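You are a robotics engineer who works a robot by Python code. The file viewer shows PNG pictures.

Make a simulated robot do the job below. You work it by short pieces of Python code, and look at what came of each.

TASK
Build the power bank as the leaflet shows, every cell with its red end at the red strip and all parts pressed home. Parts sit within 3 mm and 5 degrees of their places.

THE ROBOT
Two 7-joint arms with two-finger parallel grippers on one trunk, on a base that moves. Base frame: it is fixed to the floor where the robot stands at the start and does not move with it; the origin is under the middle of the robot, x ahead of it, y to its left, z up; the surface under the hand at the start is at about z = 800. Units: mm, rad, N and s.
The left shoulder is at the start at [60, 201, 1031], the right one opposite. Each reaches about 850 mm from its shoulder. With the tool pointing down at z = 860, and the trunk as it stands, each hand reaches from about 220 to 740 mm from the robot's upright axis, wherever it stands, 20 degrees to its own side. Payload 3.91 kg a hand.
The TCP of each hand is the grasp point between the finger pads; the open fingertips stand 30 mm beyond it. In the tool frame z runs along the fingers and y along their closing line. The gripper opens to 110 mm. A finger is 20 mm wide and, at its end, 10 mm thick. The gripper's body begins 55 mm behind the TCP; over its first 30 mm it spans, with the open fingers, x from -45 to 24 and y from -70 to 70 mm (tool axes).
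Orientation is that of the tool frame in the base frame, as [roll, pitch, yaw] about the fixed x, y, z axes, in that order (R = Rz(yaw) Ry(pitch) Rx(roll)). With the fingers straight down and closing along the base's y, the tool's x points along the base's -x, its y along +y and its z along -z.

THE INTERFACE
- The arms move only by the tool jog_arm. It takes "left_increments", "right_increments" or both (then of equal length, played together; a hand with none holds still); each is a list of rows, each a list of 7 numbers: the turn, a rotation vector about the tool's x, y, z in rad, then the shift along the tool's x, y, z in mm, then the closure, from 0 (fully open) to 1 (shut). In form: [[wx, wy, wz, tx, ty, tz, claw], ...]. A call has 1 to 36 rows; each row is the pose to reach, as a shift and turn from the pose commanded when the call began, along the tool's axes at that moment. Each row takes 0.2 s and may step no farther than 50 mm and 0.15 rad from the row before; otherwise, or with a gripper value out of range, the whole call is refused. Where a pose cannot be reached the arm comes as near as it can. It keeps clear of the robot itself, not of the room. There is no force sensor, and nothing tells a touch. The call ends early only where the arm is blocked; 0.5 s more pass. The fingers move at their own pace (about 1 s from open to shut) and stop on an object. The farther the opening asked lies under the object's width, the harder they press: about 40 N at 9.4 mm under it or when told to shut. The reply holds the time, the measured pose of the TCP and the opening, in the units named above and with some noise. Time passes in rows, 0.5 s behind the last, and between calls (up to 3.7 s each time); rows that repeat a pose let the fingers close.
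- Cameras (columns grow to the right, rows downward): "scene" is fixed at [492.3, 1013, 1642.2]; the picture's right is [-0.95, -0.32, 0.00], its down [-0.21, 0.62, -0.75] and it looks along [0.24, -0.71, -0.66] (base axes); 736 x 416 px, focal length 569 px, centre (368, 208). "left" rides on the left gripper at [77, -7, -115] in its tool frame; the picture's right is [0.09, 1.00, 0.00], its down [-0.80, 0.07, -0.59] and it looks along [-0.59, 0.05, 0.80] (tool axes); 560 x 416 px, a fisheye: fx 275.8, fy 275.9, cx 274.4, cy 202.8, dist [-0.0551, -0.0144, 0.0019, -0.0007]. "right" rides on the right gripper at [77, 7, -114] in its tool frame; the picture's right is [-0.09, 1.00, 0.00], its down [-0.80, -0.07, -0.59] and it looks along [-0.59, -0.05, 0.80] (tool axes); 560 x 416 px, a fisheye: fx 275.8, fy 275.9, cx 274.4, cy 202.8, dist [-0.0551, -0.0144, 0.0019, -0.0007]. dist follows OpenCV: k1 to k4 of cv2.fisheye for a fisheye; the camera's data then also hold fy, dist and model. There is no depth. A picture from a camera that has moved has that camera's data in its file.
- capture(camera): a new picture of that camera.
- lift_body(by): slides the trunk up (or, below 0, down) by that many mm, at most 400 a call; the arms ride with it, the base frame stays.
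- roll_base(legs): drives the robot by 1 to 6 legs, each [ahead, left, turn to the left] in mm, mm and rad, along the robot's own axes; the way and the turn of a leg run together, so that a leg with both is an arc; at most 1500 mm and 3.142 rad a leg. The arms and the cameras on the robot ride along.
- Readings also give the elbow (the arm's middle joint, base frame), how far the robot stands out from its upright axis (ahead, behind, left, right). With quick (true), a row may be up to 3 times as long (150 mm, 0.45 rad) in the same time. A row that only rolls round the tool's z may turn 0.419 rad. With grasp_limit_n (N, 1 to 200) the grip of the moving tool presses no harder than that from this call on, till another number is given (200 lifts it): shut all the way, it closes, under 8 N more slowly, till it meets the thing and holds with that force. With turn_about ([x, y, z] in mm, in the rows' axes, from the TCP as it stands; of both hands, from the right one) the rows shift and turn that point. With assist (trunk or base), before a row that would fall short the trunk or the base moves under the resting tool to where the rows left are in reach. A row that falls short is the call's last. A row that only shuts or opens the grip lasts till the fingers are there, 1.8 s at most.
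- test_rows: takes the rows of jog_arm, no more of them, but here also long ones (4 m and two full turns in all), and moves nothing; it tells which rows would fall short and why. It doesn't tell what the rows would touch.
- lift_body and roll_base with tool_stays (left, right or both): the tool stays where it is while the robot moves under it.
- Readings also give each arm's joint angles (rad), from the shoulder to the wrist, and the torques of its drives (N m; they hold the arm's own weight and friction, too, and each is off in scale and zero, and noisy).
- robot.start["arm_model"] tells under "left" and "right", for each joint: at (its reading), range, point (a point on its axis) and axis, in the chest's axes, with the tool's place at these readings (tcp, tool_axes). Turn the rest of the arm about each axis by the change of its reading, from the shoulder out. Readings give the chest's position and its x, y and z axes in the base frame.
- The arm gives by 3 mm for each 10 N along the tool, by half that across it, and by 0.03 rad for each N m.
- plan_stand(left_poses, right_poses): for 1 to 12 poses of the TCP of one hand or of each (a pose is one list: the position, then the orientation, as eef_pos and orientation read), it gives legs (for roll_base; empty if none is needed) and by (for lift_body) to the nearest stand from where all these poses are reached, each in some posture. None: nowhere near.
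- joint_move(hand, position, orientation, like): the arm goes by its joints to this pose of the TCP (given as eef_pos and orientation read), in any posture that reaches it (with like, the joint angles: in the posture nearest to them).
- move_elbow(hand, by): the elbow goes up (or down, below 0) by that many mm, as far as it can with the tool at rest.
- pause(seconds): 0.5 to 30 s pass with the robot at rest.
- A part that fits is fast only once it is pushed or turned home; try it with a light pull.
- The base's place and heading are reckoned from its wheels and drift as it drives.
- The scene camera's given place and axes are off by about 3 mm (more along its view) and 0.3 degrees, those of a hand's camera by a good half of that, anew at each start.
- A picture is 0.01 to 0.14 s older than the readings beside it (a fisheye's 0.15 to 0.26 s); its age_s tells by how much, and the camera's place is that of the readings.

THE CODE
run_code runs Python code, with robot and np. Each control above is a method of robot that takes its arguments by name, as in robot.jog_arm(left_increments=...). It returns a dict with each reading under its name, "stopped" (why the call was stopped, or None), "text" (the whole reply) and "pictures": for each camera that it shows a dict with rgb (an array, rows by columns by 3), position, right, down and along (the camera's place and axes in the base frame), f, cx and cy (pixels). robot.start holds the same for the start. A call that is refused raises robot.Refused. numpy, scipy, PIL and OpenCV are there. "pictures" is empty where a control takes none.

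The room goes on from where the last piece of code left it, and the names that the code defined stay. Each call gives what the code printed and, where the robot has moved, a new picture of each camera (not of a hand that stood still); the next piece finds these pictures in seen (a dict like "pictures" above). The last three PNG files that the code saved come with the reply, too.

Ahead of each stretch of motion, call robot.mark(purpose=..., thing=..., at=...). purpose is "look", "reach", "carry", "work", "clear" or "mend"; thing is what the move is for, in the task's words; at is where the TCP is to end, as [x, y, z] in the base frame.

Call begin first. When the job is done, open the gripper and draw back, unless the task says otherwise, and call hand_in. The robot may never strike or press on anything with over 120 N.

Request:
begin()

```text
The code runs in /workdir/runs/start0.
clock: 0.0
left_eef_pos: [426.5, 125.3, 1101.1]
left_orientation: [3.14, 0.0, -3.141]
left_opening: 110.0
left_joint angles: [-0.398, 0.305, 0.033, 1.552, -0.33, 1.443, 0.499]
left_joint torques: [-2.94, -7.55, 2.1, -8.18, 0.05, 0.21, 0.07]
left_elbow: [156.3, 275.5, 1346.4]
right_eef_pos: [409.7, -175.8, 1105.4]
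right_orientation: [3.141, -0.002, -3.141]
right_opening: 109.9
right_joint angles: [-0.187, 0.197, 0.173, 1.627, -0.363, 1.457, 0.426]
right_joint torques: [-3.08, -8.33, 2.98, -7.17, 0.1, 0.07, 0.06]
right_elbow: [124.7, -307.2, 1348.1]
trunk travel left (down, up): [-475.0, 115.0]
robot x, y, heading: [-1.6, 0.3, 0.001]
stands out: [478.0, 287.0, 347.0, 376.0]
chest position: [1.3, -0.1, 1029.7]
chest axes: [[1.0, 0.0, -0.0015], [0.0, 1.0, 0.0001], [0.0015, -0.0001, 1.0]]
at 0 s; pictures: scene, right, left
```

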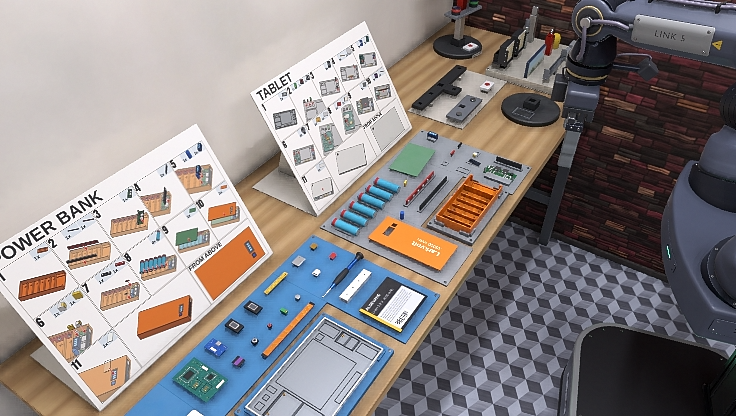

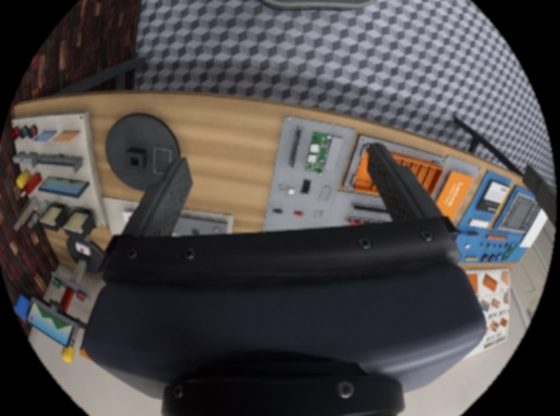

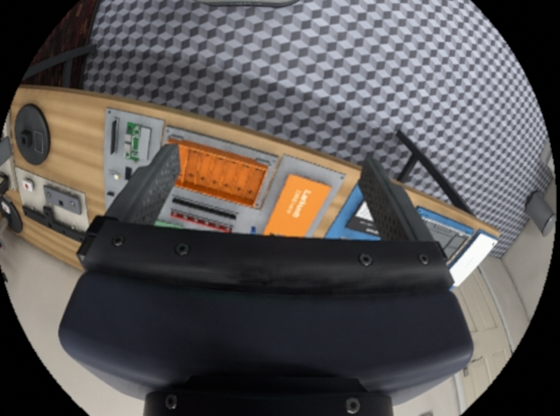

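```python
from PIL import Image
import cv2, json
print(robot.start.keys())
for k,v in robot.start.items():
    if k not in('pictures',): print(k, v)
for c,p in robot.start['pictures'].items():
    print(c,{k:v for k,v in p.items() if k!='rgb'})
p=robot.start['pictures']['scene']
im=Image.fromarray(p['rgb'])
im.crop((0,110,290,416)).resize((1450,1530),Image.LANCZOS).save('a.png')
im.crop((310,110,550,300)).resize((1440,1140),Image.LANCZOS).save('b.png')
```

```text
dict_keys(['stopped', 'text', 'clock', 'left_eef_pos', 'left_orientation', 'left_opening', 'left_joint angles', 'left_joint torques', 'left_elbow', 'right_eef_pos', 'right_orientation', 'right_opening', 'right_joint angles', 'right_joint torques', 'right_elbow', 'trunk travel left (down, up)', 'robot x, y, heading', 'stands out', 'chest position', 'chest axes', 'pictures', 'arm_model'])
stopped None
text clock: 0.0
left_eef_pos: [426.5, 125.3, 1101.1]
left_orientation: [3.14, 0.0, -3.141]
left_opening: 110.0
left_joint angles: [-0.398, 0.305, 0.033, 1.552, -0.33, 1.443, 0.499]
left_joint torques: [-2.94, -7.55, 2.1, -8.18, 0.05, 0.21, 0.07]
left_elbow: [156.3, 275.5, 1346.4]
right_eef_pos: [409.7, -175.8, 1105.4]
right_orientation: [3.141, -0.002, -3.141]
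right_opening: 109.9
right_joint angles: [-0.187, 0.197, 0.173, 1.627, -0.363, 1.457, 0.426]
right_joint torques: [-3.08, -8.33, 2.98, -7.17, 0.1, 0.07, 0.06]
right_elbow: [124.7, -307.2, 1348.1]
trunk travel left (down, up): [-475.0, 115.0]
robot x, y, heading: [-1.6, 0.3, 0.001]
stands out: [478.0, 287.0, 347.0, 376.0]
chest position: [1.3, -0.1, 1029.7]
chest axes: [[1.0, 0.0, -0.0015], [0.0, 1.0, 0.0001], [0.0015, -0.0001, 1.0]]
clock 0.0
left_eef_pos [426.5, 125.3, 1101.1]
left_orientation [3.14, 0.0, -3.141]
left_opening 110.0
left_joint angles [-0.398, 0.305, 0.033, 1.552, -0.33, 1.443, 0.499]
left_joint torques [-2.94, -7.55, 2.1, -8.18, 0.05, 0.21, 0.07]
left_elbow [156.3, 275.5, 1346.4]
right_eef_pos [409.7, -175.8, 1105.4]
right_orientation [3.141, -0.002, -3.141]
right_opening 109.9
right_joint angles [-0.187, 0.197, 0.173, 1.627, -0.363, 1.457, 0.426]
right_joint torques [-3.08, -8.33, 2.98, -7.17, 0.1, 0.07, 0.06]
right_elbow [124.7, -307.2, 1348.1]
trunk travel left (down, up) [-475.0, 115.0]
robot x, y, heading [-1.6, 0.3, 0.001]
stands out [478.0, 287.0, 347.0, 376.0]
chest position [1.3, -0.1, 1029.7]
chest axes [[1.0, 0.0, -0.0015], [0.0, 1.0, 0.0001], [0.0015, -0.0001, 1.0]]
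arm_model {'left': {'at': [-0.39828, 0.30508, 0.03299, 1.55125, -0.32987, 1.44321, 0.49882], 'range': [[-2.25147, 2.25147], [-1.46608, 2.05949], [-2.56563, 2.56563], [0.03491, 2.6529], [-2.86234, 2.86234], [-2.00713, 2.00713], [-3.00197, 3.00197]], 'point': [[58.6, 146.3, -150.9], [58.4, 201.5, 0.3], [86.3, 223.6, 95.2], [151.5, 275.1, 316.8], [238.5, 227.8, 304.3], [423.4, 127.1, 277.7], [423.5, 127.1, 207.7]], 'axis': [[-0.0014, 0.343, 0.9393], [0.3884, 0.8658, -0.3156], [-0.2755, -0.2177, -0.9364], [0.4171, 0.8505, -0.3205], [-0.8714, 0.4745, 0.1251], [0.4783, 0.8782, 0.0009], [-0.0024, 0.0003, 1.0]], 'slides': [False, False, False, False, False, False, False], 'tcp': [423.9, 127.0, 72.7], 'tool_axes': [[-1.0, -0.0001, -0.0024], [-0.0001, 1.0, -0.0003], [0.0024, -0.0003, -1.0]]}, 'right': {'at': [-0.18675, 0.19722, 0.17261, 1.62595, -0.3632, 1.45683, 0.42499], 'range': [[-2.25147, 2.25147], [-1.46608, 2.05949], [-2.56563, 2.56563], [0.03491, 2.6529], [-2.86234, 2.86234], [-2.00713, 2.00713], [-3.00197, 3.00197]], 'point': [[58.6, -146.1, -150.9], [58.4, -201.3, 0.3], [77.8, -231.9, 95.0], [123.0, -303.3, 316.0], [213.4, -262.5, 304.9], [405.5, -175.7, 281.1], [405.7, -175.7, 211.1]], 'axis': [[0.0014, 0.3428, -0.9394], [-0.1861, 0.9231, 0.3365], [0.1911, -0.302, 0.934], [-0.349, 0.8684, 0.3522], [0.9056, 0.4092, -0.1119], [-0.4119, 0.9112, -0.0009], [0.002, -0.0001, -1.0]], 'slides': [False, False, False, False, False, False, False], 'tcp': [405.9, -175.7, 76.1], 'tool_axes': [[-1.0, 0.0005, -0.002], [0.0005, 1.0, -0.0001], [0.002, -0.0001, -1.0]]}}
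scene {'position': array([ 492.3, 1013. , 1642.2]), 'right': array([-0.9469, -0.3215,  0.    ]), 'down': array([-0.2113,  0.6222, -0.7538]), 'along': array([ 0.2423, -0.7138, -0.6571]), 'f': 569.3, 'cx': 368.0, 'cy': 208.0, 'age_s': 0.04}
right {'position': array([ 331.7, -170. , 1219.5]), 'right': array([8.640e-02, 9.963e-01, 3.000e-04]), 'down': array([ 0.8025, -0.0698,  0.5926]), 'along': array([ 0.5904, -0.051 , -0.8054]), 'f': 275.8, 'cx': 274.4, 'cy': 202.8, 'fy': 275.9, 'dist': array([-0.0551, -0.0144,  0.0019, -0.0007]), 'model': 'fisheye', 'age_s': 0.18}
left {'position': array([ 351.9,  118.5, 1217.3]), 'right': array([-8.88e-02,  9.96e-01,  2.00e-04]), 'down': array([0.8017, 0.0712, 0.5935]), 'along': array([ 0.5911,  0.0528, -0.8048]), 'f': 275.8, 'cx': 274.4, 'cy': 202.8, 'fy': 275.9, 'dist': array([-0.0551, -0.0144,  0.0019, -0.0007]), 'model': 'fisheye', 'age_s': 0.25}
at 0 s; pictures: a.png, b.png
```

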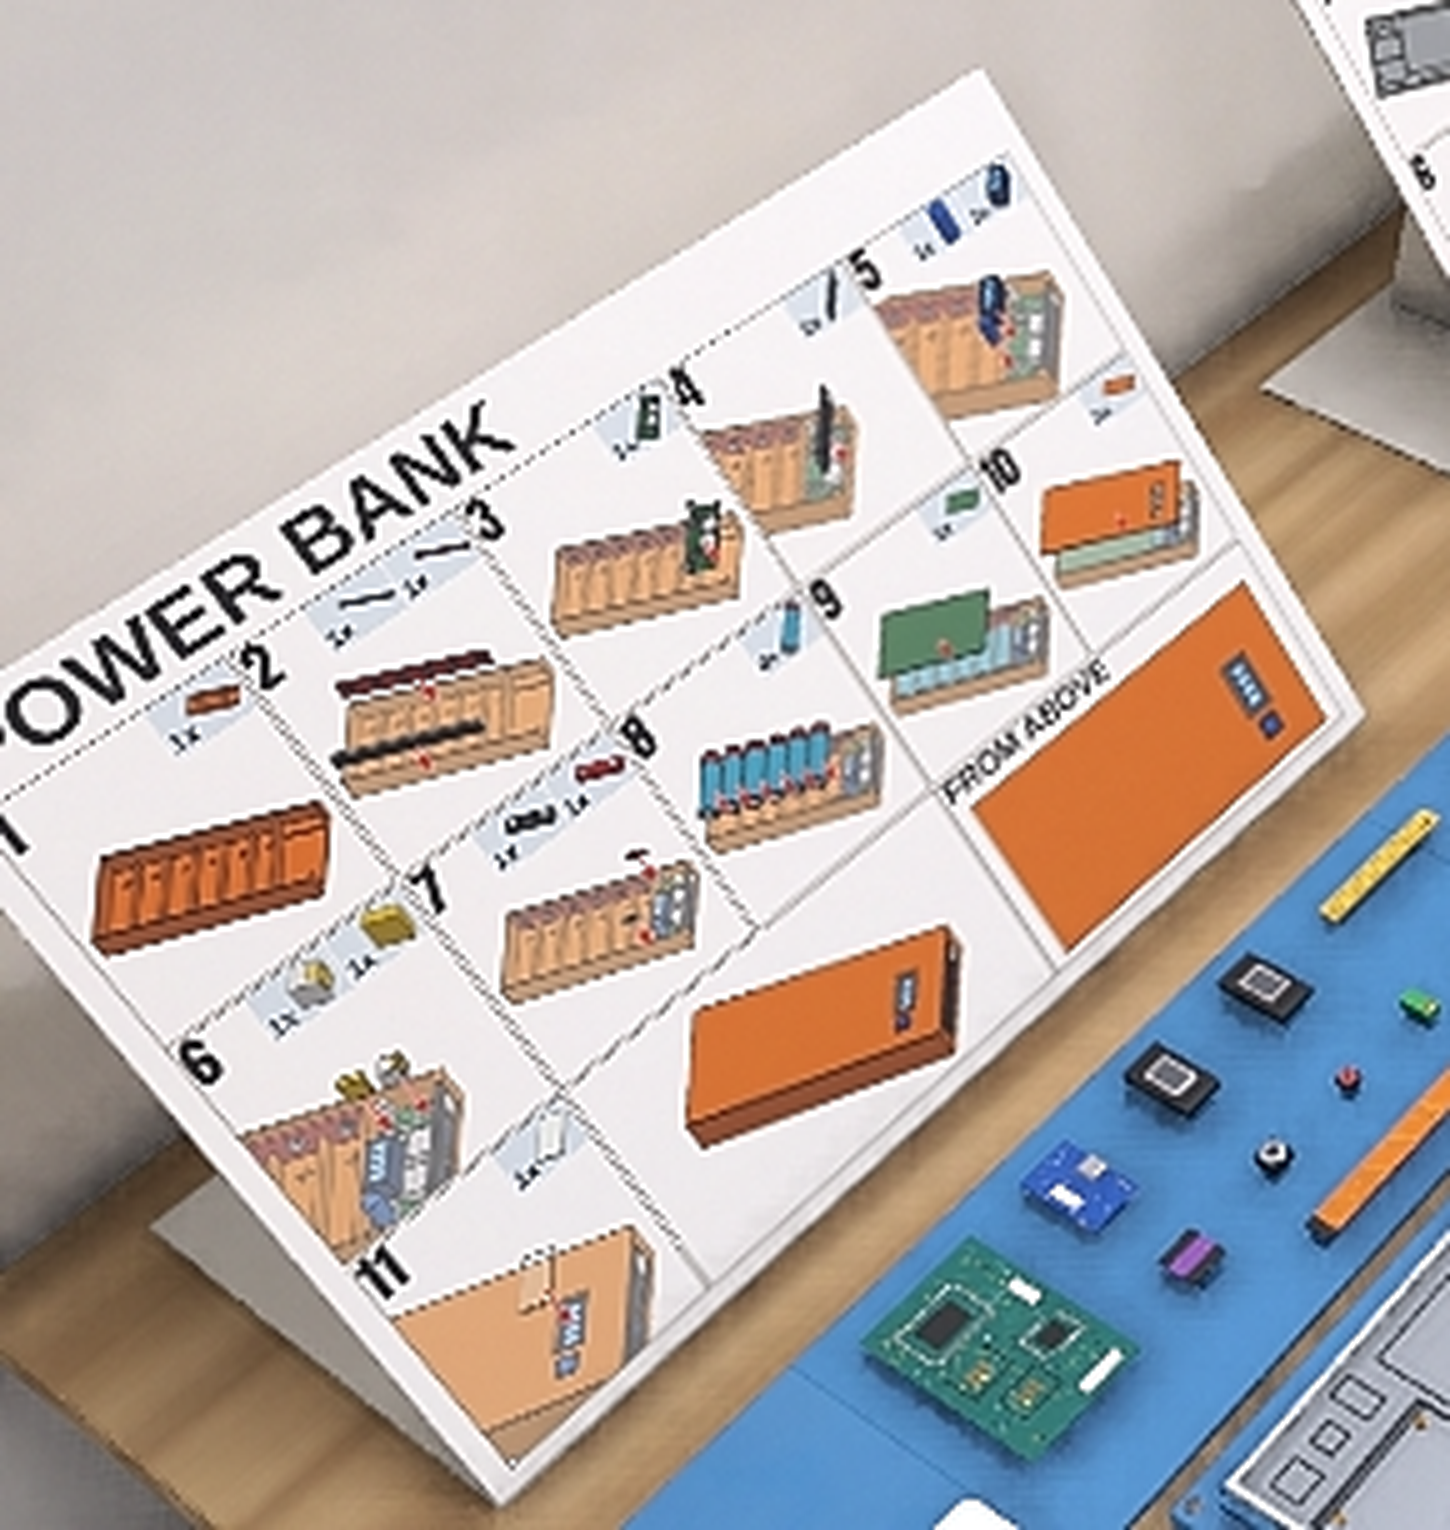

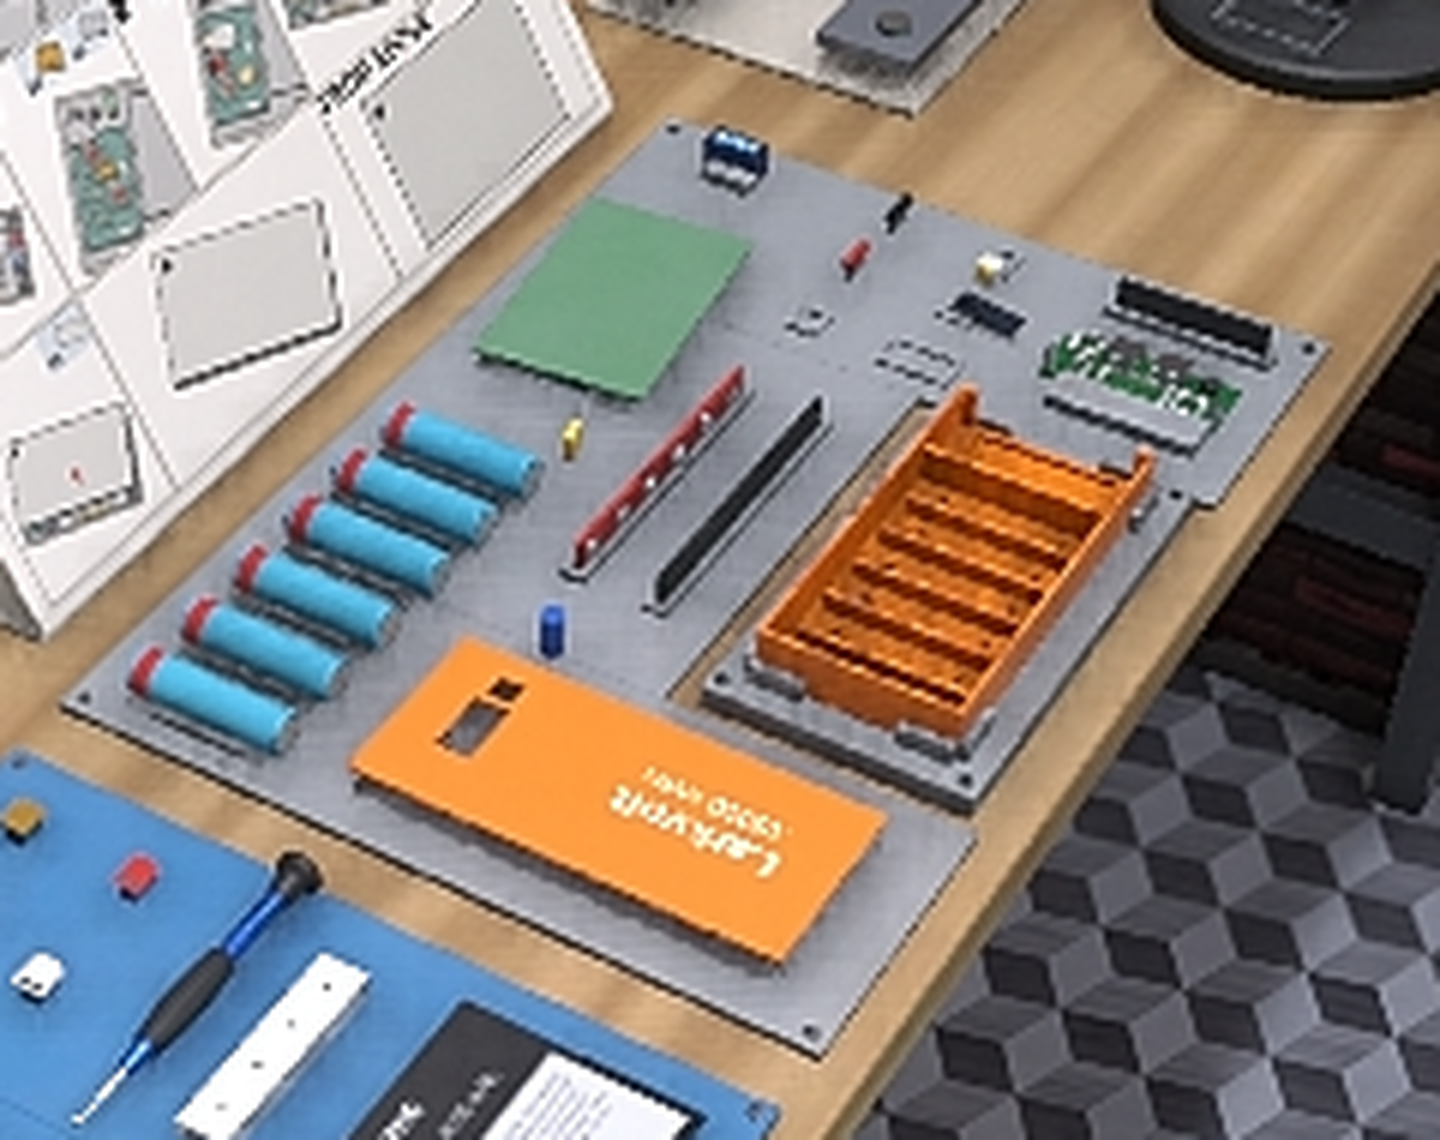

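```python
from scipy.spatial.transform import Rotation as Rot
import time
def cap(cam,n=1):
    ps=[]
    for i in range(n):
        r=robot.capture(camera=cam)
        ps.append(r['pictures'][cam])
    p=dict(ps[-1])
    p['rgb']=np.mean([q['rgb'].astype(np.float32) for q in ps],0)
    for k in('position','right','down','along'):
        p[k]=np.mean([q[k] for q in ps],0)
    p['reading']={k:v for k,v in r.items() if k not in('pictures','text')}
    return p
def proj(p,X):
    X=np.asarray(X,float); d=X-p['position']
    x=d@p['right'];y=d@p['down'];z=d@p['along']
    if p.get('model')=='fisheye':
        r=np.hypot(x,y)+1e-12; th=np.arctan2(r,z); k=p['dist']
        td=th*(1+k[0]*th**2+k[1]*th**4+k[2]*th**6+k[3]*th**8)
        return np.stack([p['cx']+p['f']*td*x/r,p['cy']+p['fy']*td*y/r],-1)
    return np.stack([p['cx']+p['f']*x/z,p['cy']+p['f']*y/z],-1)
def ray(p,u,v):
    if p.get('model')=='fisheye':
        a=(u-p['cx'])/p['f'];b=(v-p['cy'])/p['fy'];td=np.hypot(a,b)+1e-12;th=td;k=p['dist']
        for i in range(20):
            th=th-(th*(1+k[0]*th**2+k[1]*th**4+k[2]*th**6+k[3]*th**8)-td)/(1+3*k[0]*th**2+5*k[1]*th**4+7*k[2]*th**6+9*k[3]*th**8)
        d=np.sin(th)*(a/td*p['right']+b/td*p['down'])+np.cos(th)*p['along']
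    else:
        d=(u-p['cx'])/p['f']*p['right']+(v-p['cy'])/p['f']*p['down']+p['along']
    return d/np.linalg.norm(d)
def onz(p,u,v,z):
    d=ray(p,u,v);return p['position']+d*(z-p['position'][2])/d[2]
def tri(obs):
    A=np.zeros((3,3));b=np.zeros(3)
    for p,u,v in obs:
        d=ray(p,u,v);M=np.eye(3)-np.outer(d,d);A+=M;b+=M@p['position']
    X=np.linalg.solve(A,b)
    return X,[np.round(proj(p,X)-[u,v],2) for p,u,v in obs]
def u8(a): return np.clip(a,0,255).astype(np.uint8)
def plane(p,O,ex,ey,w,h,s):
    gx,gy=np.meshgrid(np.arange(int(w*s))/s,np.arange(int(h*s))/s)
    X=np.asarray(O,float)+gx[...,None]*np.asarray(ex,float)+gy[...,None]*np.asarray(ey,float)
    uv=proj(p,X).astype(np.float32)
    return u8(cv2.remap(p['rgb'].astype(np.float32),uv[...,0],uv[...,1],cv2.INTER_CUBIC))
def top(p,x0,x1,y0,y1,z,s=3,grid=50):
    # picture: up=+x, left=+y
    im=plane(p,[x1,y1,z],[0,-1,0],[-1,0,0],y1-y0,x1-x0,s).copy()
    if grid:
        for x in range(int(np.ceil(x0/grid))*grid,int(x1)+1,grid):
            r=int((x1-x)*s);cv2.line(im,(0,r),(12,r),(255,255,0),1);cv2.putText(im,str(x),(14,r+4),0,.45,(255,255,0),1)
            for y in range(int(np.ceil(y0/grid))*grid,int(y1)+1,grid):
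                c=int((y1-y)*s);cv2.drawMarker(im,(c,r),(255,0,255),0,7,1)
        for y in range(int(np.ceil(y0/grid))*grid,int(y1)+1,grid):
            c=int((y1-y)*s);cv2.line(im,(c,0),(c,12),(255,255,0),1);cv2.putText(im,str(y),(c-12,26),0,.45,(255,255,0),1)
    return im
def save(im,n): Image.fromarray(u8(im)).save(n)
S0=cap('scene',8);L0=cap('left',8);R0=cap('right',8)
print(S0['reading']['clock'])
save(top(S0,250,950,-300,900,800,1.3),'a.png')
save(top(L0,250,750,-200,500,800,2),'b.png')
save(top(R0,250,750,-400,300,800,2),'c.png')
```

```text
Traceback (most recent call last):
  File "code2", line 59, in <module>
    print(S0['reading']['clock'])
          ~~~~~~~~~~~~~^^^^^^^^^
KeyError: 'clock'
at 0 s; pictures: none, as the robot has not moved
```

```python
print(S0['reading'], robot.capture(camera='scene')['text'])
save(top(S0,250,950,-300,900,800,1.3),'a.png')
save(top(L0,250,750,-200,500,800,2),'b.png')
save(top(R0,250,750,-400,300,800,2),'c.png')
```

```text
{'stopped': None, 'taken': ''} taken
at 0 s; pictures: a.png, b.png, c.png
```

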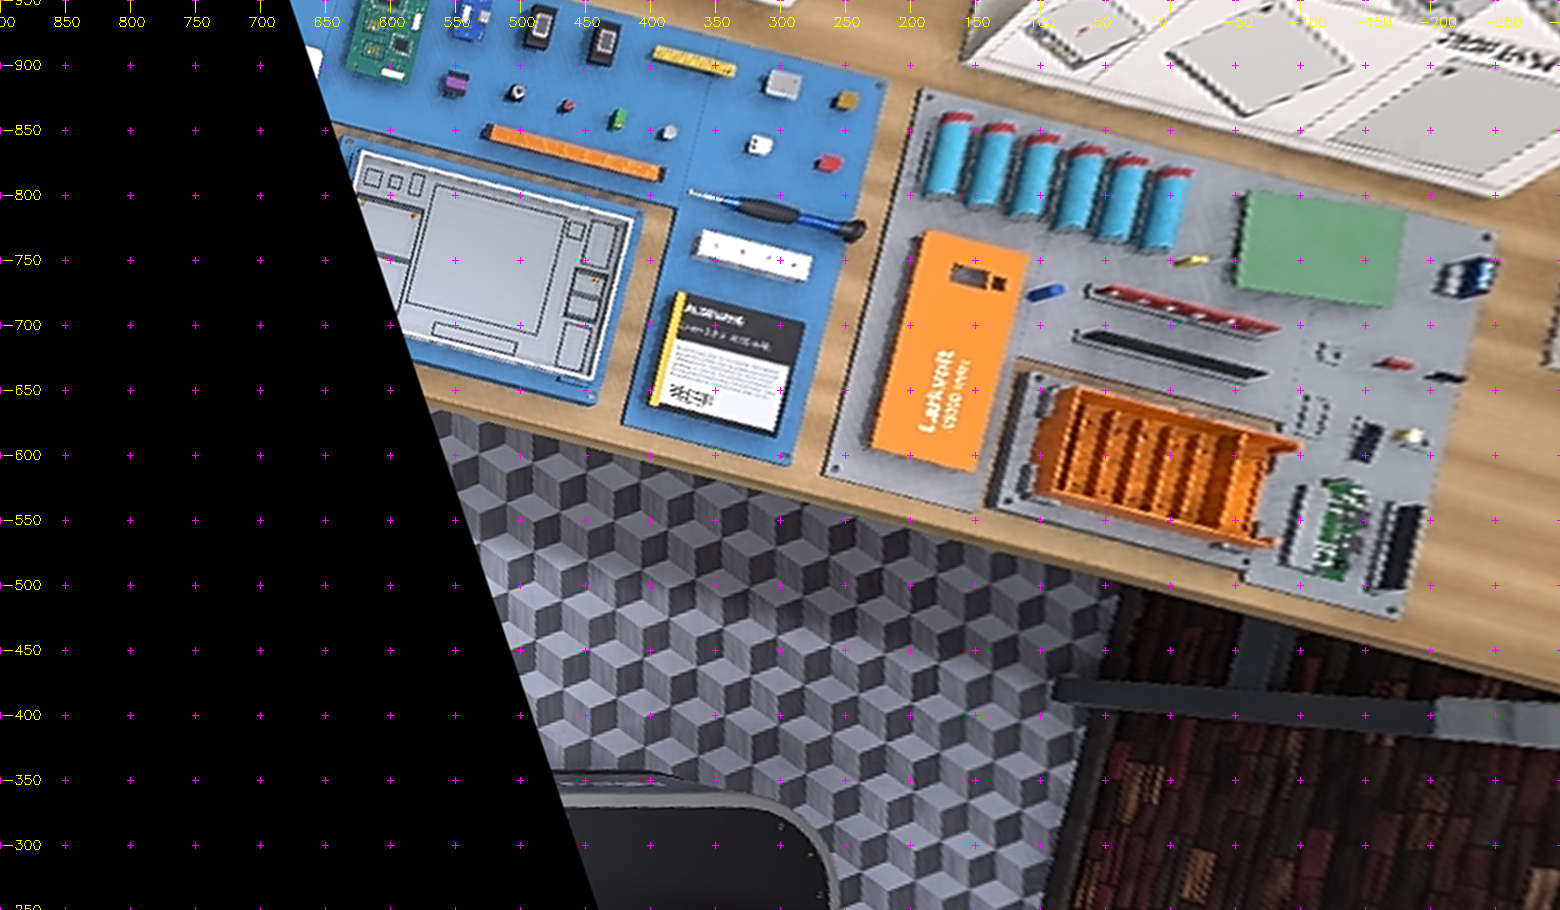

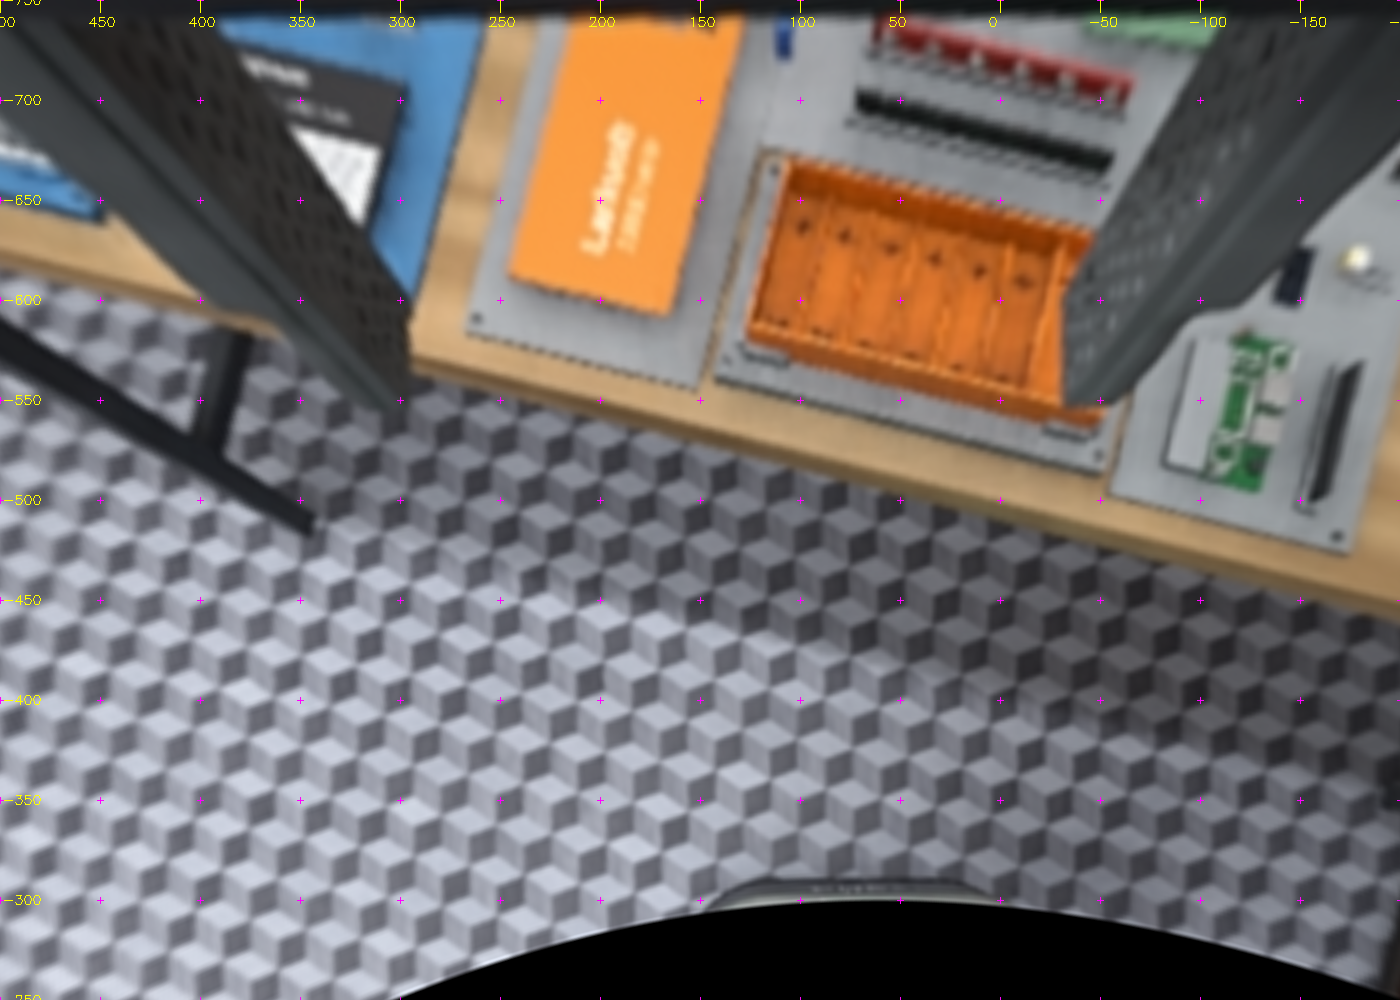

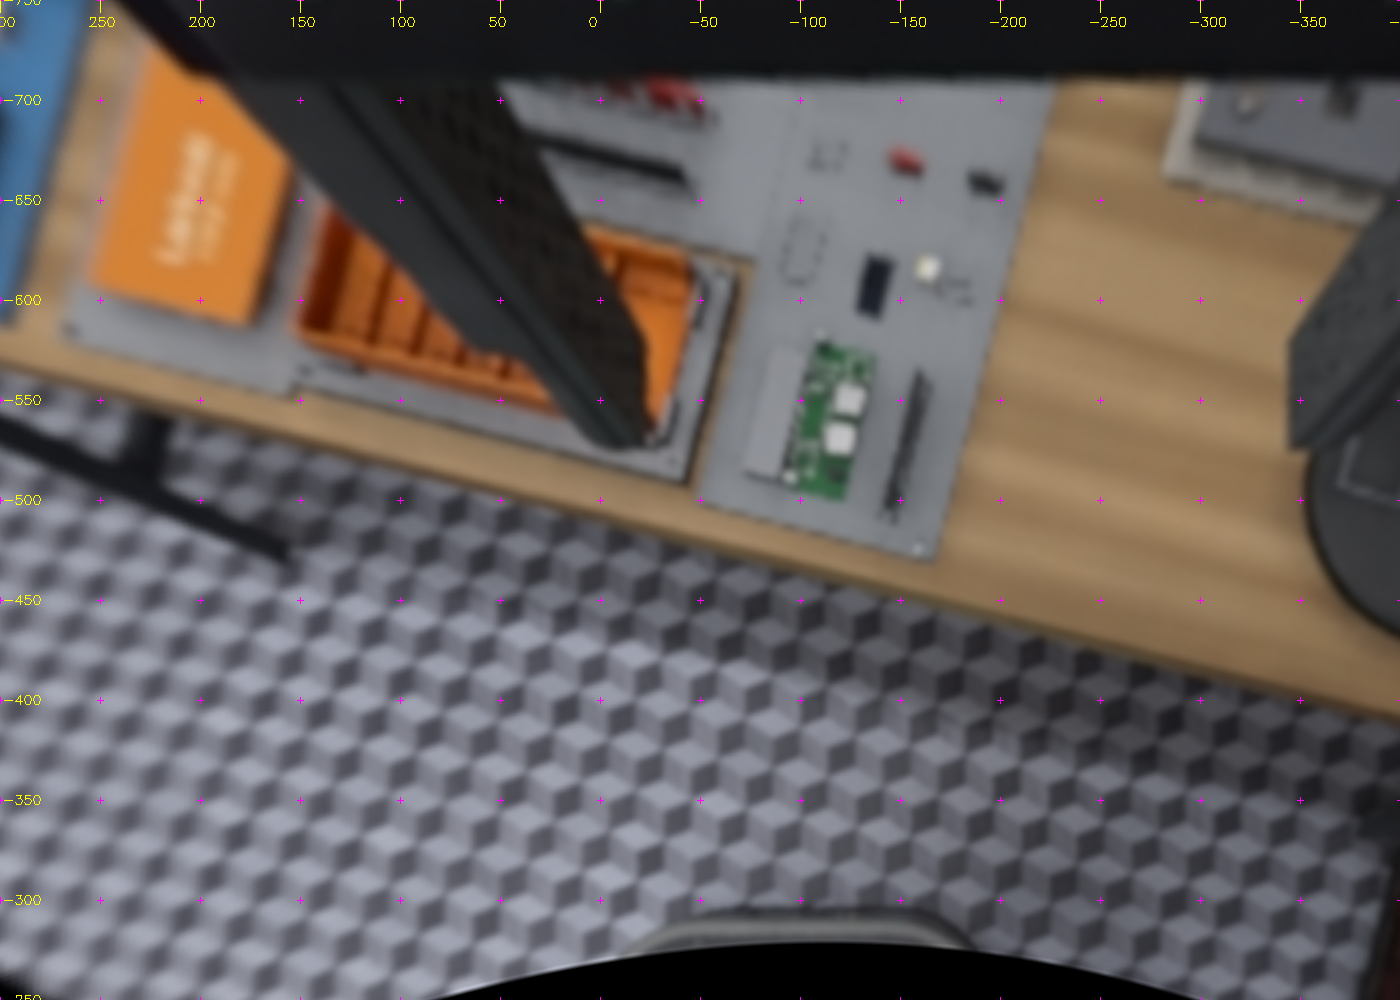

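```python
BR=onz(S0,272,253,803);BL=onz(S0,99.5,410.5,803)
e=(BR-BL);W=np.linalg.norm(e);e/=W
d=ray(S0,195.5,123.5);t=((BR-S0['position'])@e)/(d@e);TR=S0['position']+t*d
print(BL,BR,TR,W,np.linalg.norm(TR-BR),np.degrees(np.arctan2(e[1],e[0])))
H=np.linalg.norm(TR-BR);dn=(BR-TR)/H
LO=TR-e*W
save(plane(S0,LO-5*e-5*dn,e,dn,W+10,H+10,3.6),'a.png')
LEAF=(LO,e,dn,W,H)
```

```text
[1048.96488575  703.83841036  803.        ] [943.43370776 298.24739347 803.        ] [1087.22857412  260.83324719 1063.57474343] 419.09533821281144 299.95996208124956 -104.58447232621691
at 0 s; pictures: a.png
```

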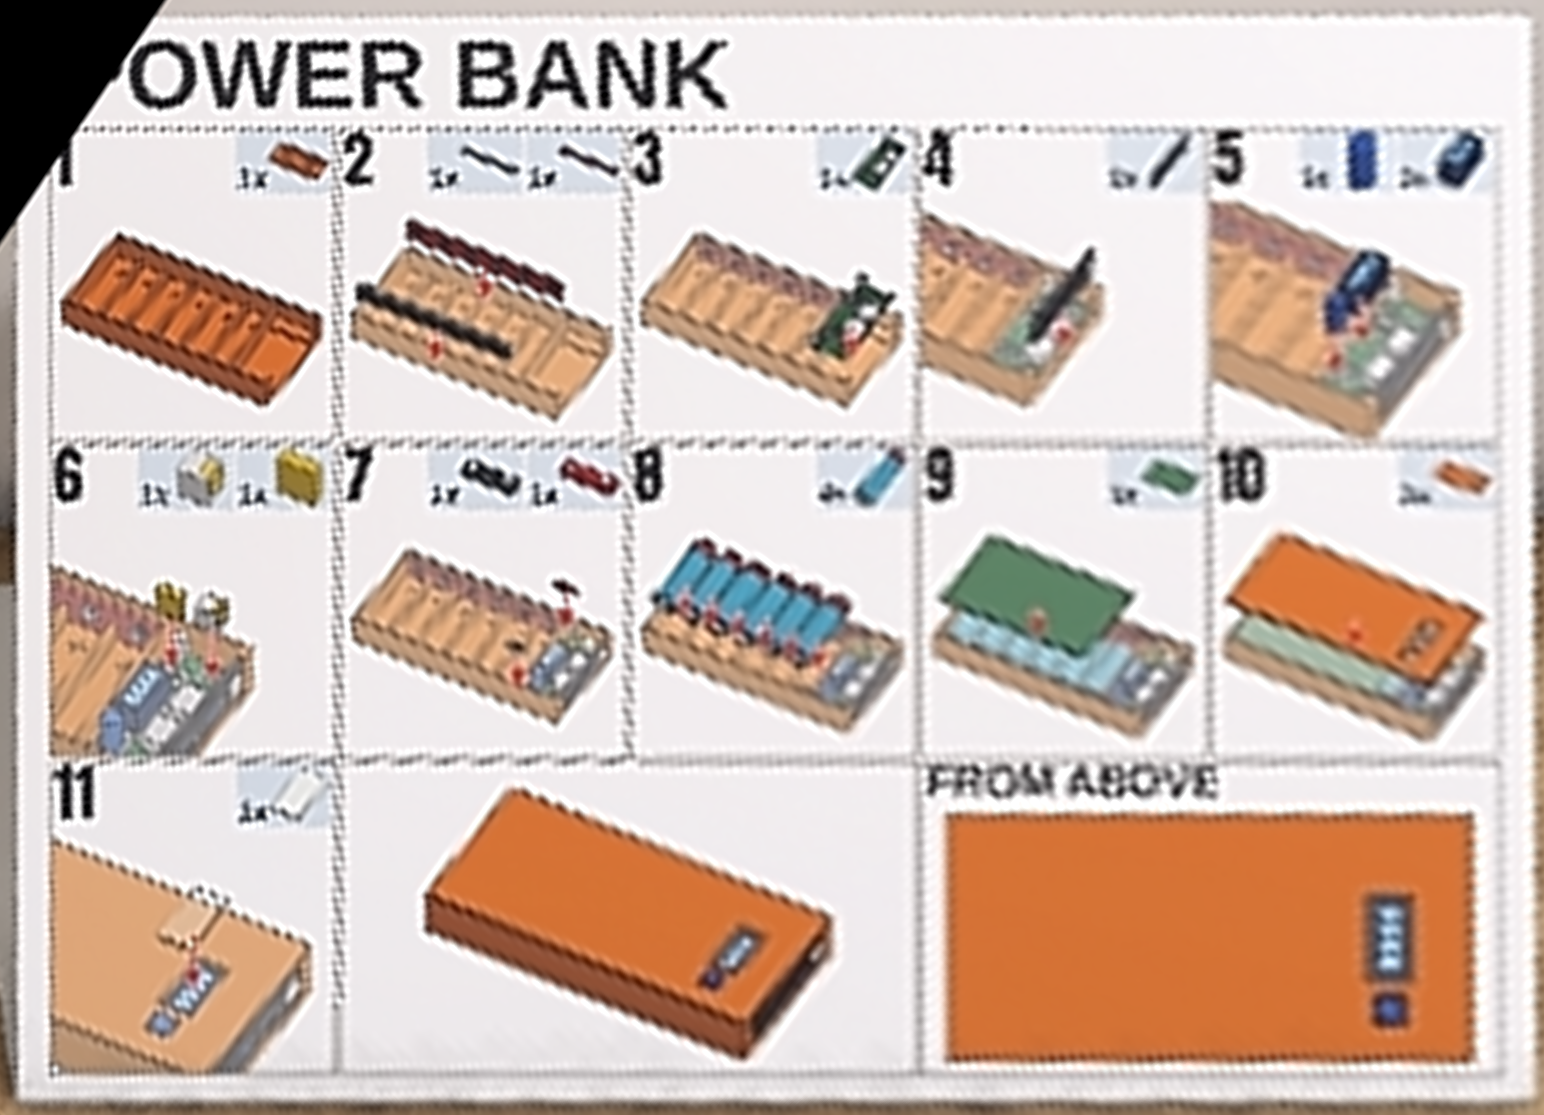

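```python
ps=[robot.capture(camera='left')['pictures']['left'] for i in range(6)]
for p in ps: print(p['position'],p['along'],p['right'],p['age_s'])
print(np.std([p['rgb'].astype(float) for p in ps],0).mean())
AM=robot.start['arm_model']
def fk(h,q):
    m=AM[h];R=np.eye(3);t=np.zeros(3);pts=[]
    for i in range(7):
        a=np.array(m['axis'][i]);a/=np.linalg.norm(a);p=np.array(m['point'][i])
        pts.append(R@p+t)
        Ri=Rot.from_rotvec(a*(q[i]-m['at'][i])).as_matrix()
        t=R@(p-Ri@p)+t;R=R@Ri
    return R@np.array(m['tcp'])+t,R@np.array(m['tool_axes']).T,pts
from scipy.optimize import least_squares
def ik(h,P,R,q0):
    rg=np.array(AM[h]['range'])
    def f(q):
        p,r,_=fk(h,q);return np.r_[p-P,200*Rot.from_matrix(r@R.T).as_rotvec(),0.5*(q-q0)]
    s=least_squares(f,np.clip(q0,rg[:,0]+.06,rg[:,1]-.06),bounds=(rg[:,0]+.05,rg[:,1]-.05));return s.x,np.linalg.norm(s.fun[:6])
def Rdown(yaw): return Rot.from_euler('z',yaw).as_matrix()@np.diag([-1.,1,-1])
q0=np.array(AM['left']['at'])
for ur,vr in[(170,100),(200,60)]:
  print(ur,vr)
  for nm,(u,v),yaw in[('shell',(557,180),0),('shell',(557,180),1.57),('shell',(557,180),-1.57),('pcb',(545,20),0),('disp',(770,-20),0),('lead',(690,-30),1.57),('cell',(765,370),0),('sheet',(760,80),1.57),('lid',(610,345),0)]:
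    q,er=ik('left',np.array([u-ur,v-vr,835-1030.]),Rdown(yaw),q0);print(nm,yaw,np.round(q,2),round(er,2),np.round(fk('left',q)[2][3]))
save(cv2.resize(L0['rgb'][100:270,80:400],None,fx=4.5,fy=4.5,interpolation=cv2.INTER_CUBIC),'a.png')
save(cv2.resize(R0['rgb'][100:270,140:460],None,fx=4.5,fy=4.5,interpolation=cv2.INTER_CUBIC),'b.png')
```

```text
[ 351.9  118.5 1217.3] [ 0.5911  0.0528 -0.8048] [-8.88e-02  9.96e-01  2.00e-04] 0.25
[ 351.9  118.5 1217.3] [ 0.5911  0.0528 -0.8048] [-8.88e-02  9.96e-01  2.00e-04] 0.25
[ 351.9  118.5 1217.3] [ 0.5911  0.0528 -0.8048] [-8.88e-02  9.96e-01  2.00e-04] 0.25
[ 351.9  118.5 1217.3] [ 0.5911  0.0528 -0.8048] [-8.88e-02  9.96e-01  2.00e-04] 0.25
[ 351.9  118.5 1217.3] [ 0.5911  0.0528 -0.8048] [-8.88e-02  9.96e-01  2.00e-04] 0.25
[ 351.9  118.5 1217.3] [ 0.5911  0.0528 -0.8048] [-8.88e-02  9.96e-01  2.00e-04] 0.25
3.672381930462352
170 100
shell 0 [-0.43  0.73 -0.11  2.01 -0.48  0.59  0.77] 0.0 [263. 200. 270.]
shell 1.57 [-0.8   0.82 -0.57  2.    0.16  0.54  1.78] 0.0 [230. 114. 278.]
shell -1.57 [-0.12  0.75  0.28  2.   -0.84  0.73 -0.51] 0.0 [286. 261. 243.]
pcb 0 [-0.73  0.97 -0.04  1.72 -0.35  0.72  1.  ] 0.0 [265.  93. 245.]
disp 0 [-0.51  1.49  0.02  0.5  -0.34  1.34  0.62] 0.01 [353.  57.  81.]
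lead 1.57 [-0.73  1.29 -0.29  1.01 -0.01  1.06  2.2 ] 0.0 [300.  29. 163.]
cell 0 [ 0.11  0.95 -0.01  1.18 -0.4   1.01  0.1 ] 0.0 [332. 296. 175.]
sheet 1.57 [-0.5   1.24 -0.29  0.96 -0.06  1.09  1.99] 0.0 [338.  93. 156.]
lid 0 [ 0.03  0.63 -0.09  1.88 -0.49  0.66  0.29] 0.0 [256. 300. 256.]
200 60
shell 0 [-0.39  0.64 -0.15  2.15 -0.53  0.51  0.74] 0.0 [244. 224. 282.]
shell 1.57 [-0.78  0.74 -0.63  2.15  0.17  0.46  1.69] 0.0 [220. 136. 290.]
shell -1.57 [-0.05  0.65  0.25  2.15 -0.88  0.66 -0.53] 0.0 [262. 284. 257.]
pcb 0 [-0.74  0.87 -0.08  1.91 -0.37  0.62  1.01] 0.0 [250. 113. 265.]
disp 0 [-0.48  1.29  0.01  0.91 -0.35  1.14  0.66] 0.0 [346.  94. 141.]
lead 1.57 [-0.78  1.17 -0.36  1.28  0.06  0.92  2.13] 0.0 [280.  42. 199.]
cell 0 [ 0.18  0.86 -0.02  1.3  -0.4   0.95  0.04] 0.0 [311. 320. 191.]
sheet 1.57 [-0.53  1.12 -0.35  1.22 -0.01  0.95  1.92] 0.0 [322. 108. 191.]
lid 0 [ 0.12  0.55 -0.12  1.96 -0.5   0.62  0.19] 0.0 [233. 320. 265.]
at 0 s; pictures: a.png, b.png
```

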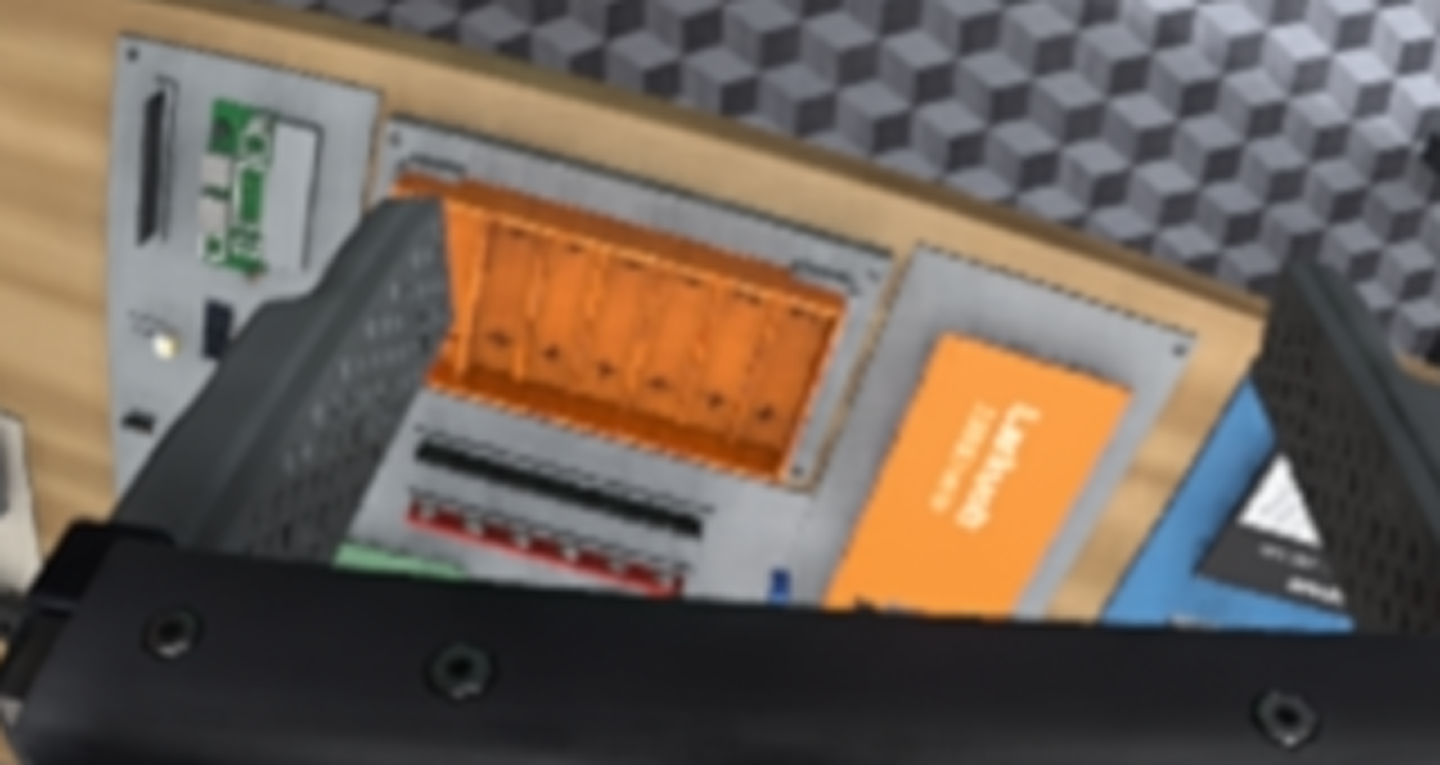

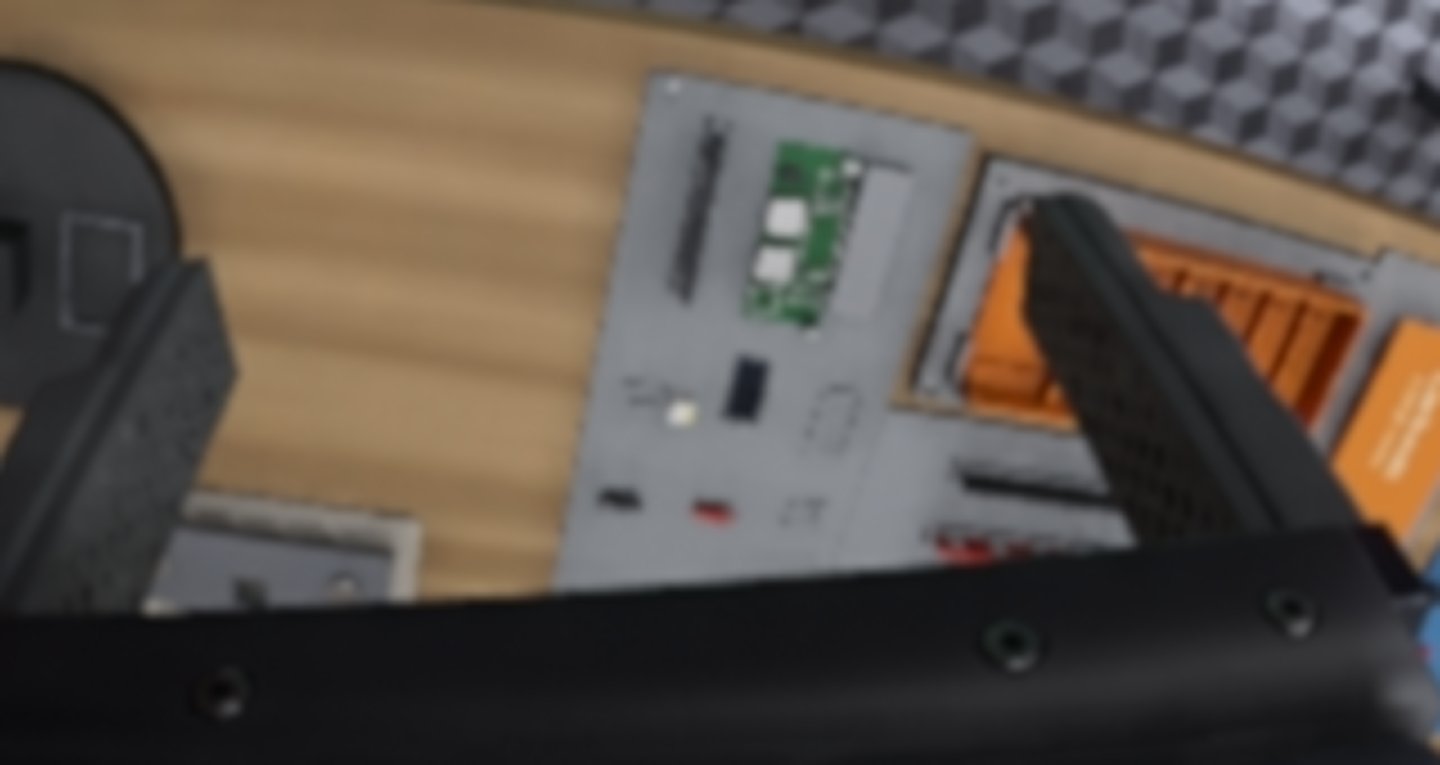

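```python
TH=-0.253
EU=np.array([np.cos(TH),np.sin(TH),0]);EV=np.array([-np.sin(TH),np.cos(TH),0]);EZ=np.array([0,0,1.])
TW=np.stack([EU,EV,EZ],1)   # bench frame -> base frame
tgt=200*EU+70*EV-np.array([-1.6,0.3,0]);th=TH-0.001
V=np.array([[np.sin(th),-(1-np.cos(th))],[1-np.cos(th),np.sin(th)]])/th
leg=np.linalg.solve(V,tgt[:2]);print(leg)
robot.mark(purpose='reach',thing='power bank parts on the bench',at=list(map(float,TW@[627,195,1101])))
r=robot.roll_base(legs=[[float(leg[0]),float(leg[1]),th]])
print(r['text'])
```

```text
[209.39873681  44.33585744]
clock: 2.0
left_eef_pos: [663.7, 28.7, 1101.5]
left_orientation: [-3.141, -0.001, 2.882]
left_opening: 110.0
left_joint angles: [-0.398, 0.305, 0.033, 1.55, -0.33, 1.443, 0.497]
left_joint torques: [-2.95, -8.01, 2.03, -8.03, 0.06, 0.22, 0.09]
left_elbow: [437.6, 240.5, 1343.9]
right_eef_pos: [568.1, -260.4, 1105.0]
right_orientation: [-3.141, -0.003, 2.882]
right_opening: 109.9
right_joint angles: [-0.187, 0.197, 0.173, 1.625, -0.363, 1.457, 0.424]
right_joint torques: [-3.0, -8.74, 2.94, -7.08, 0.08, 0.11, 0.1]
right_elbow: [259.3, -312.4, 1347.9]
trunk travel left (down, up): [-475.0, 115.0]
robot x, y, heading: [216.2, 18.1, -0.26]
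stands out: [479.0, 287.0, 347.0, 376.0]
chest position: [219.5, 14.8, 1032.0]
chest axes: [[0.9666, -0.2563, -0.0018], [0.2563, 0.9666, 0.0001], [0.0017, -0.0006, 1.0]]
at 2 s; pictures: scene, right, left
```

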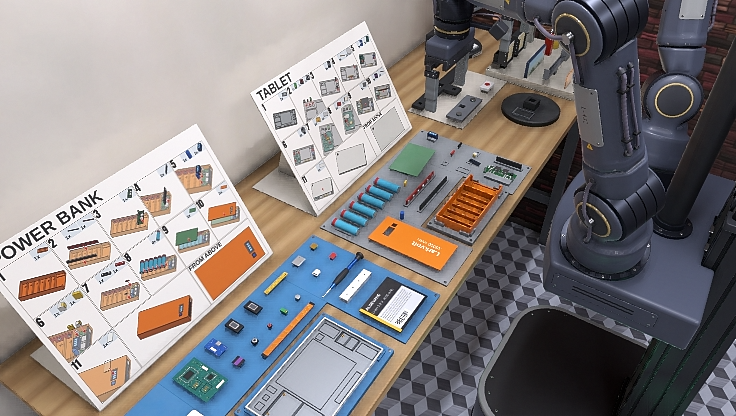

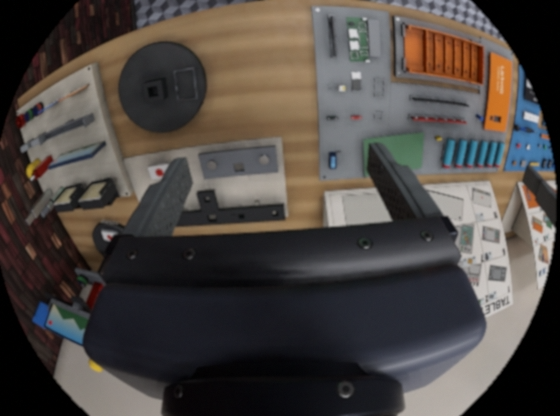

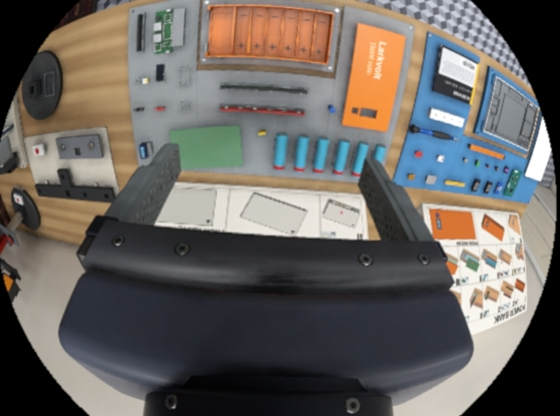

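```python
def toB(p):
    p=dict(p)
    for k in('position','right','down','along'): p[k]=TW.T@np.asarray(p[k],float)
    return p
def capB(cam,n=6): return toB(cap(cam,n))
def pose(r,h='left'):
    return TW.T@np.array(r[h+'_eef_pos']),TW.T@Rot.from_euler('xyz',r[h+'_orientation']).as_matrix()
def camrel(p,r,h='left'):
    P,R=pose(r,h);return R.T@(p['position']-P),R.T@np.stack([p['right'],p['down'],p['along']],1)
L1=capB('left',8);R1=capB('right',8);S0b=toB(S0);L0b=toB(L0);R0b=toB(R0)
for p,rr,h in[(L0b,robot.start,'left'),(L1,r,'left'),(R0b,robot.start,'right'),(R1,r,'right')]:
    a,b=camrel(p,rr,h);print(h,np.round(a,2),np.round(b.T,4).ravel())
print(pose(r),pose(r,'right'))
print(seen['left']['position'],TW@L1['position'])
save(top(L1,460,840,-80,440,803,3),'a.png')
save(top(S0b,460,840,-80,440,803,3),'b.png')
save(top(R1,460,840,-80,440,803,3),'c.png')
r1=r
```

```text
left [  74.6    -6.57 -116.21] [ 0.0882  0.9961  0.0014 -0.8017  0.0717 -0.5934 -0.5911  0.0512  0.8049]
left [  76.58   -7.44 -115.22] [ 8.730e-02  9.962e-01 -7.000e-04 -8.019e-01  6.980e-02 -5.932e-01
 -5.910e-01  5.230e-02  8.050e-01]
right [  78.22    5.91 -113.94] [-8.700e-02  9.962e-01  1.000e-04 -8.013e-01 -6.990e-02 -5.942e-01
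 -5.920e-01 -5.180e-02  8.042e-01]
right [  76.43    7.46 -114.88] [-0.0887  0.9961 -0.0012 -0.8002 -0.0719 -0.5953 -0.5929 -0.0519  0.8036]
(array([ 635.38779029,  193.9168274 , 1101.5       ]), array([[-9.99977769e-01,  6.59201204e-03, -1.00388506e-03],
       [ 6.59260254e-03,  9.99978097e-01, -5.86048072e-04],
       [ 9.99999833e-04, -5.92653259e-04, -9.99999324e-01]])) (array([ 615.19563419, -109.90951582, 1105.        ]), array([[-9.99973769e-01,  6.59082676e-03, -3.00383691e-03],
       [ 6.59257617e-03,  9.99978105e-01, -5.72862892e-04],
       [ 2.99999550e-03, -5.92650888e-04, -9.99995324e-01]]))
[ 587.9   41.2 1216.8] [ 587.9   41.2 1216.8]
at 2 s; pictures: a.png, b.png, c.png
```

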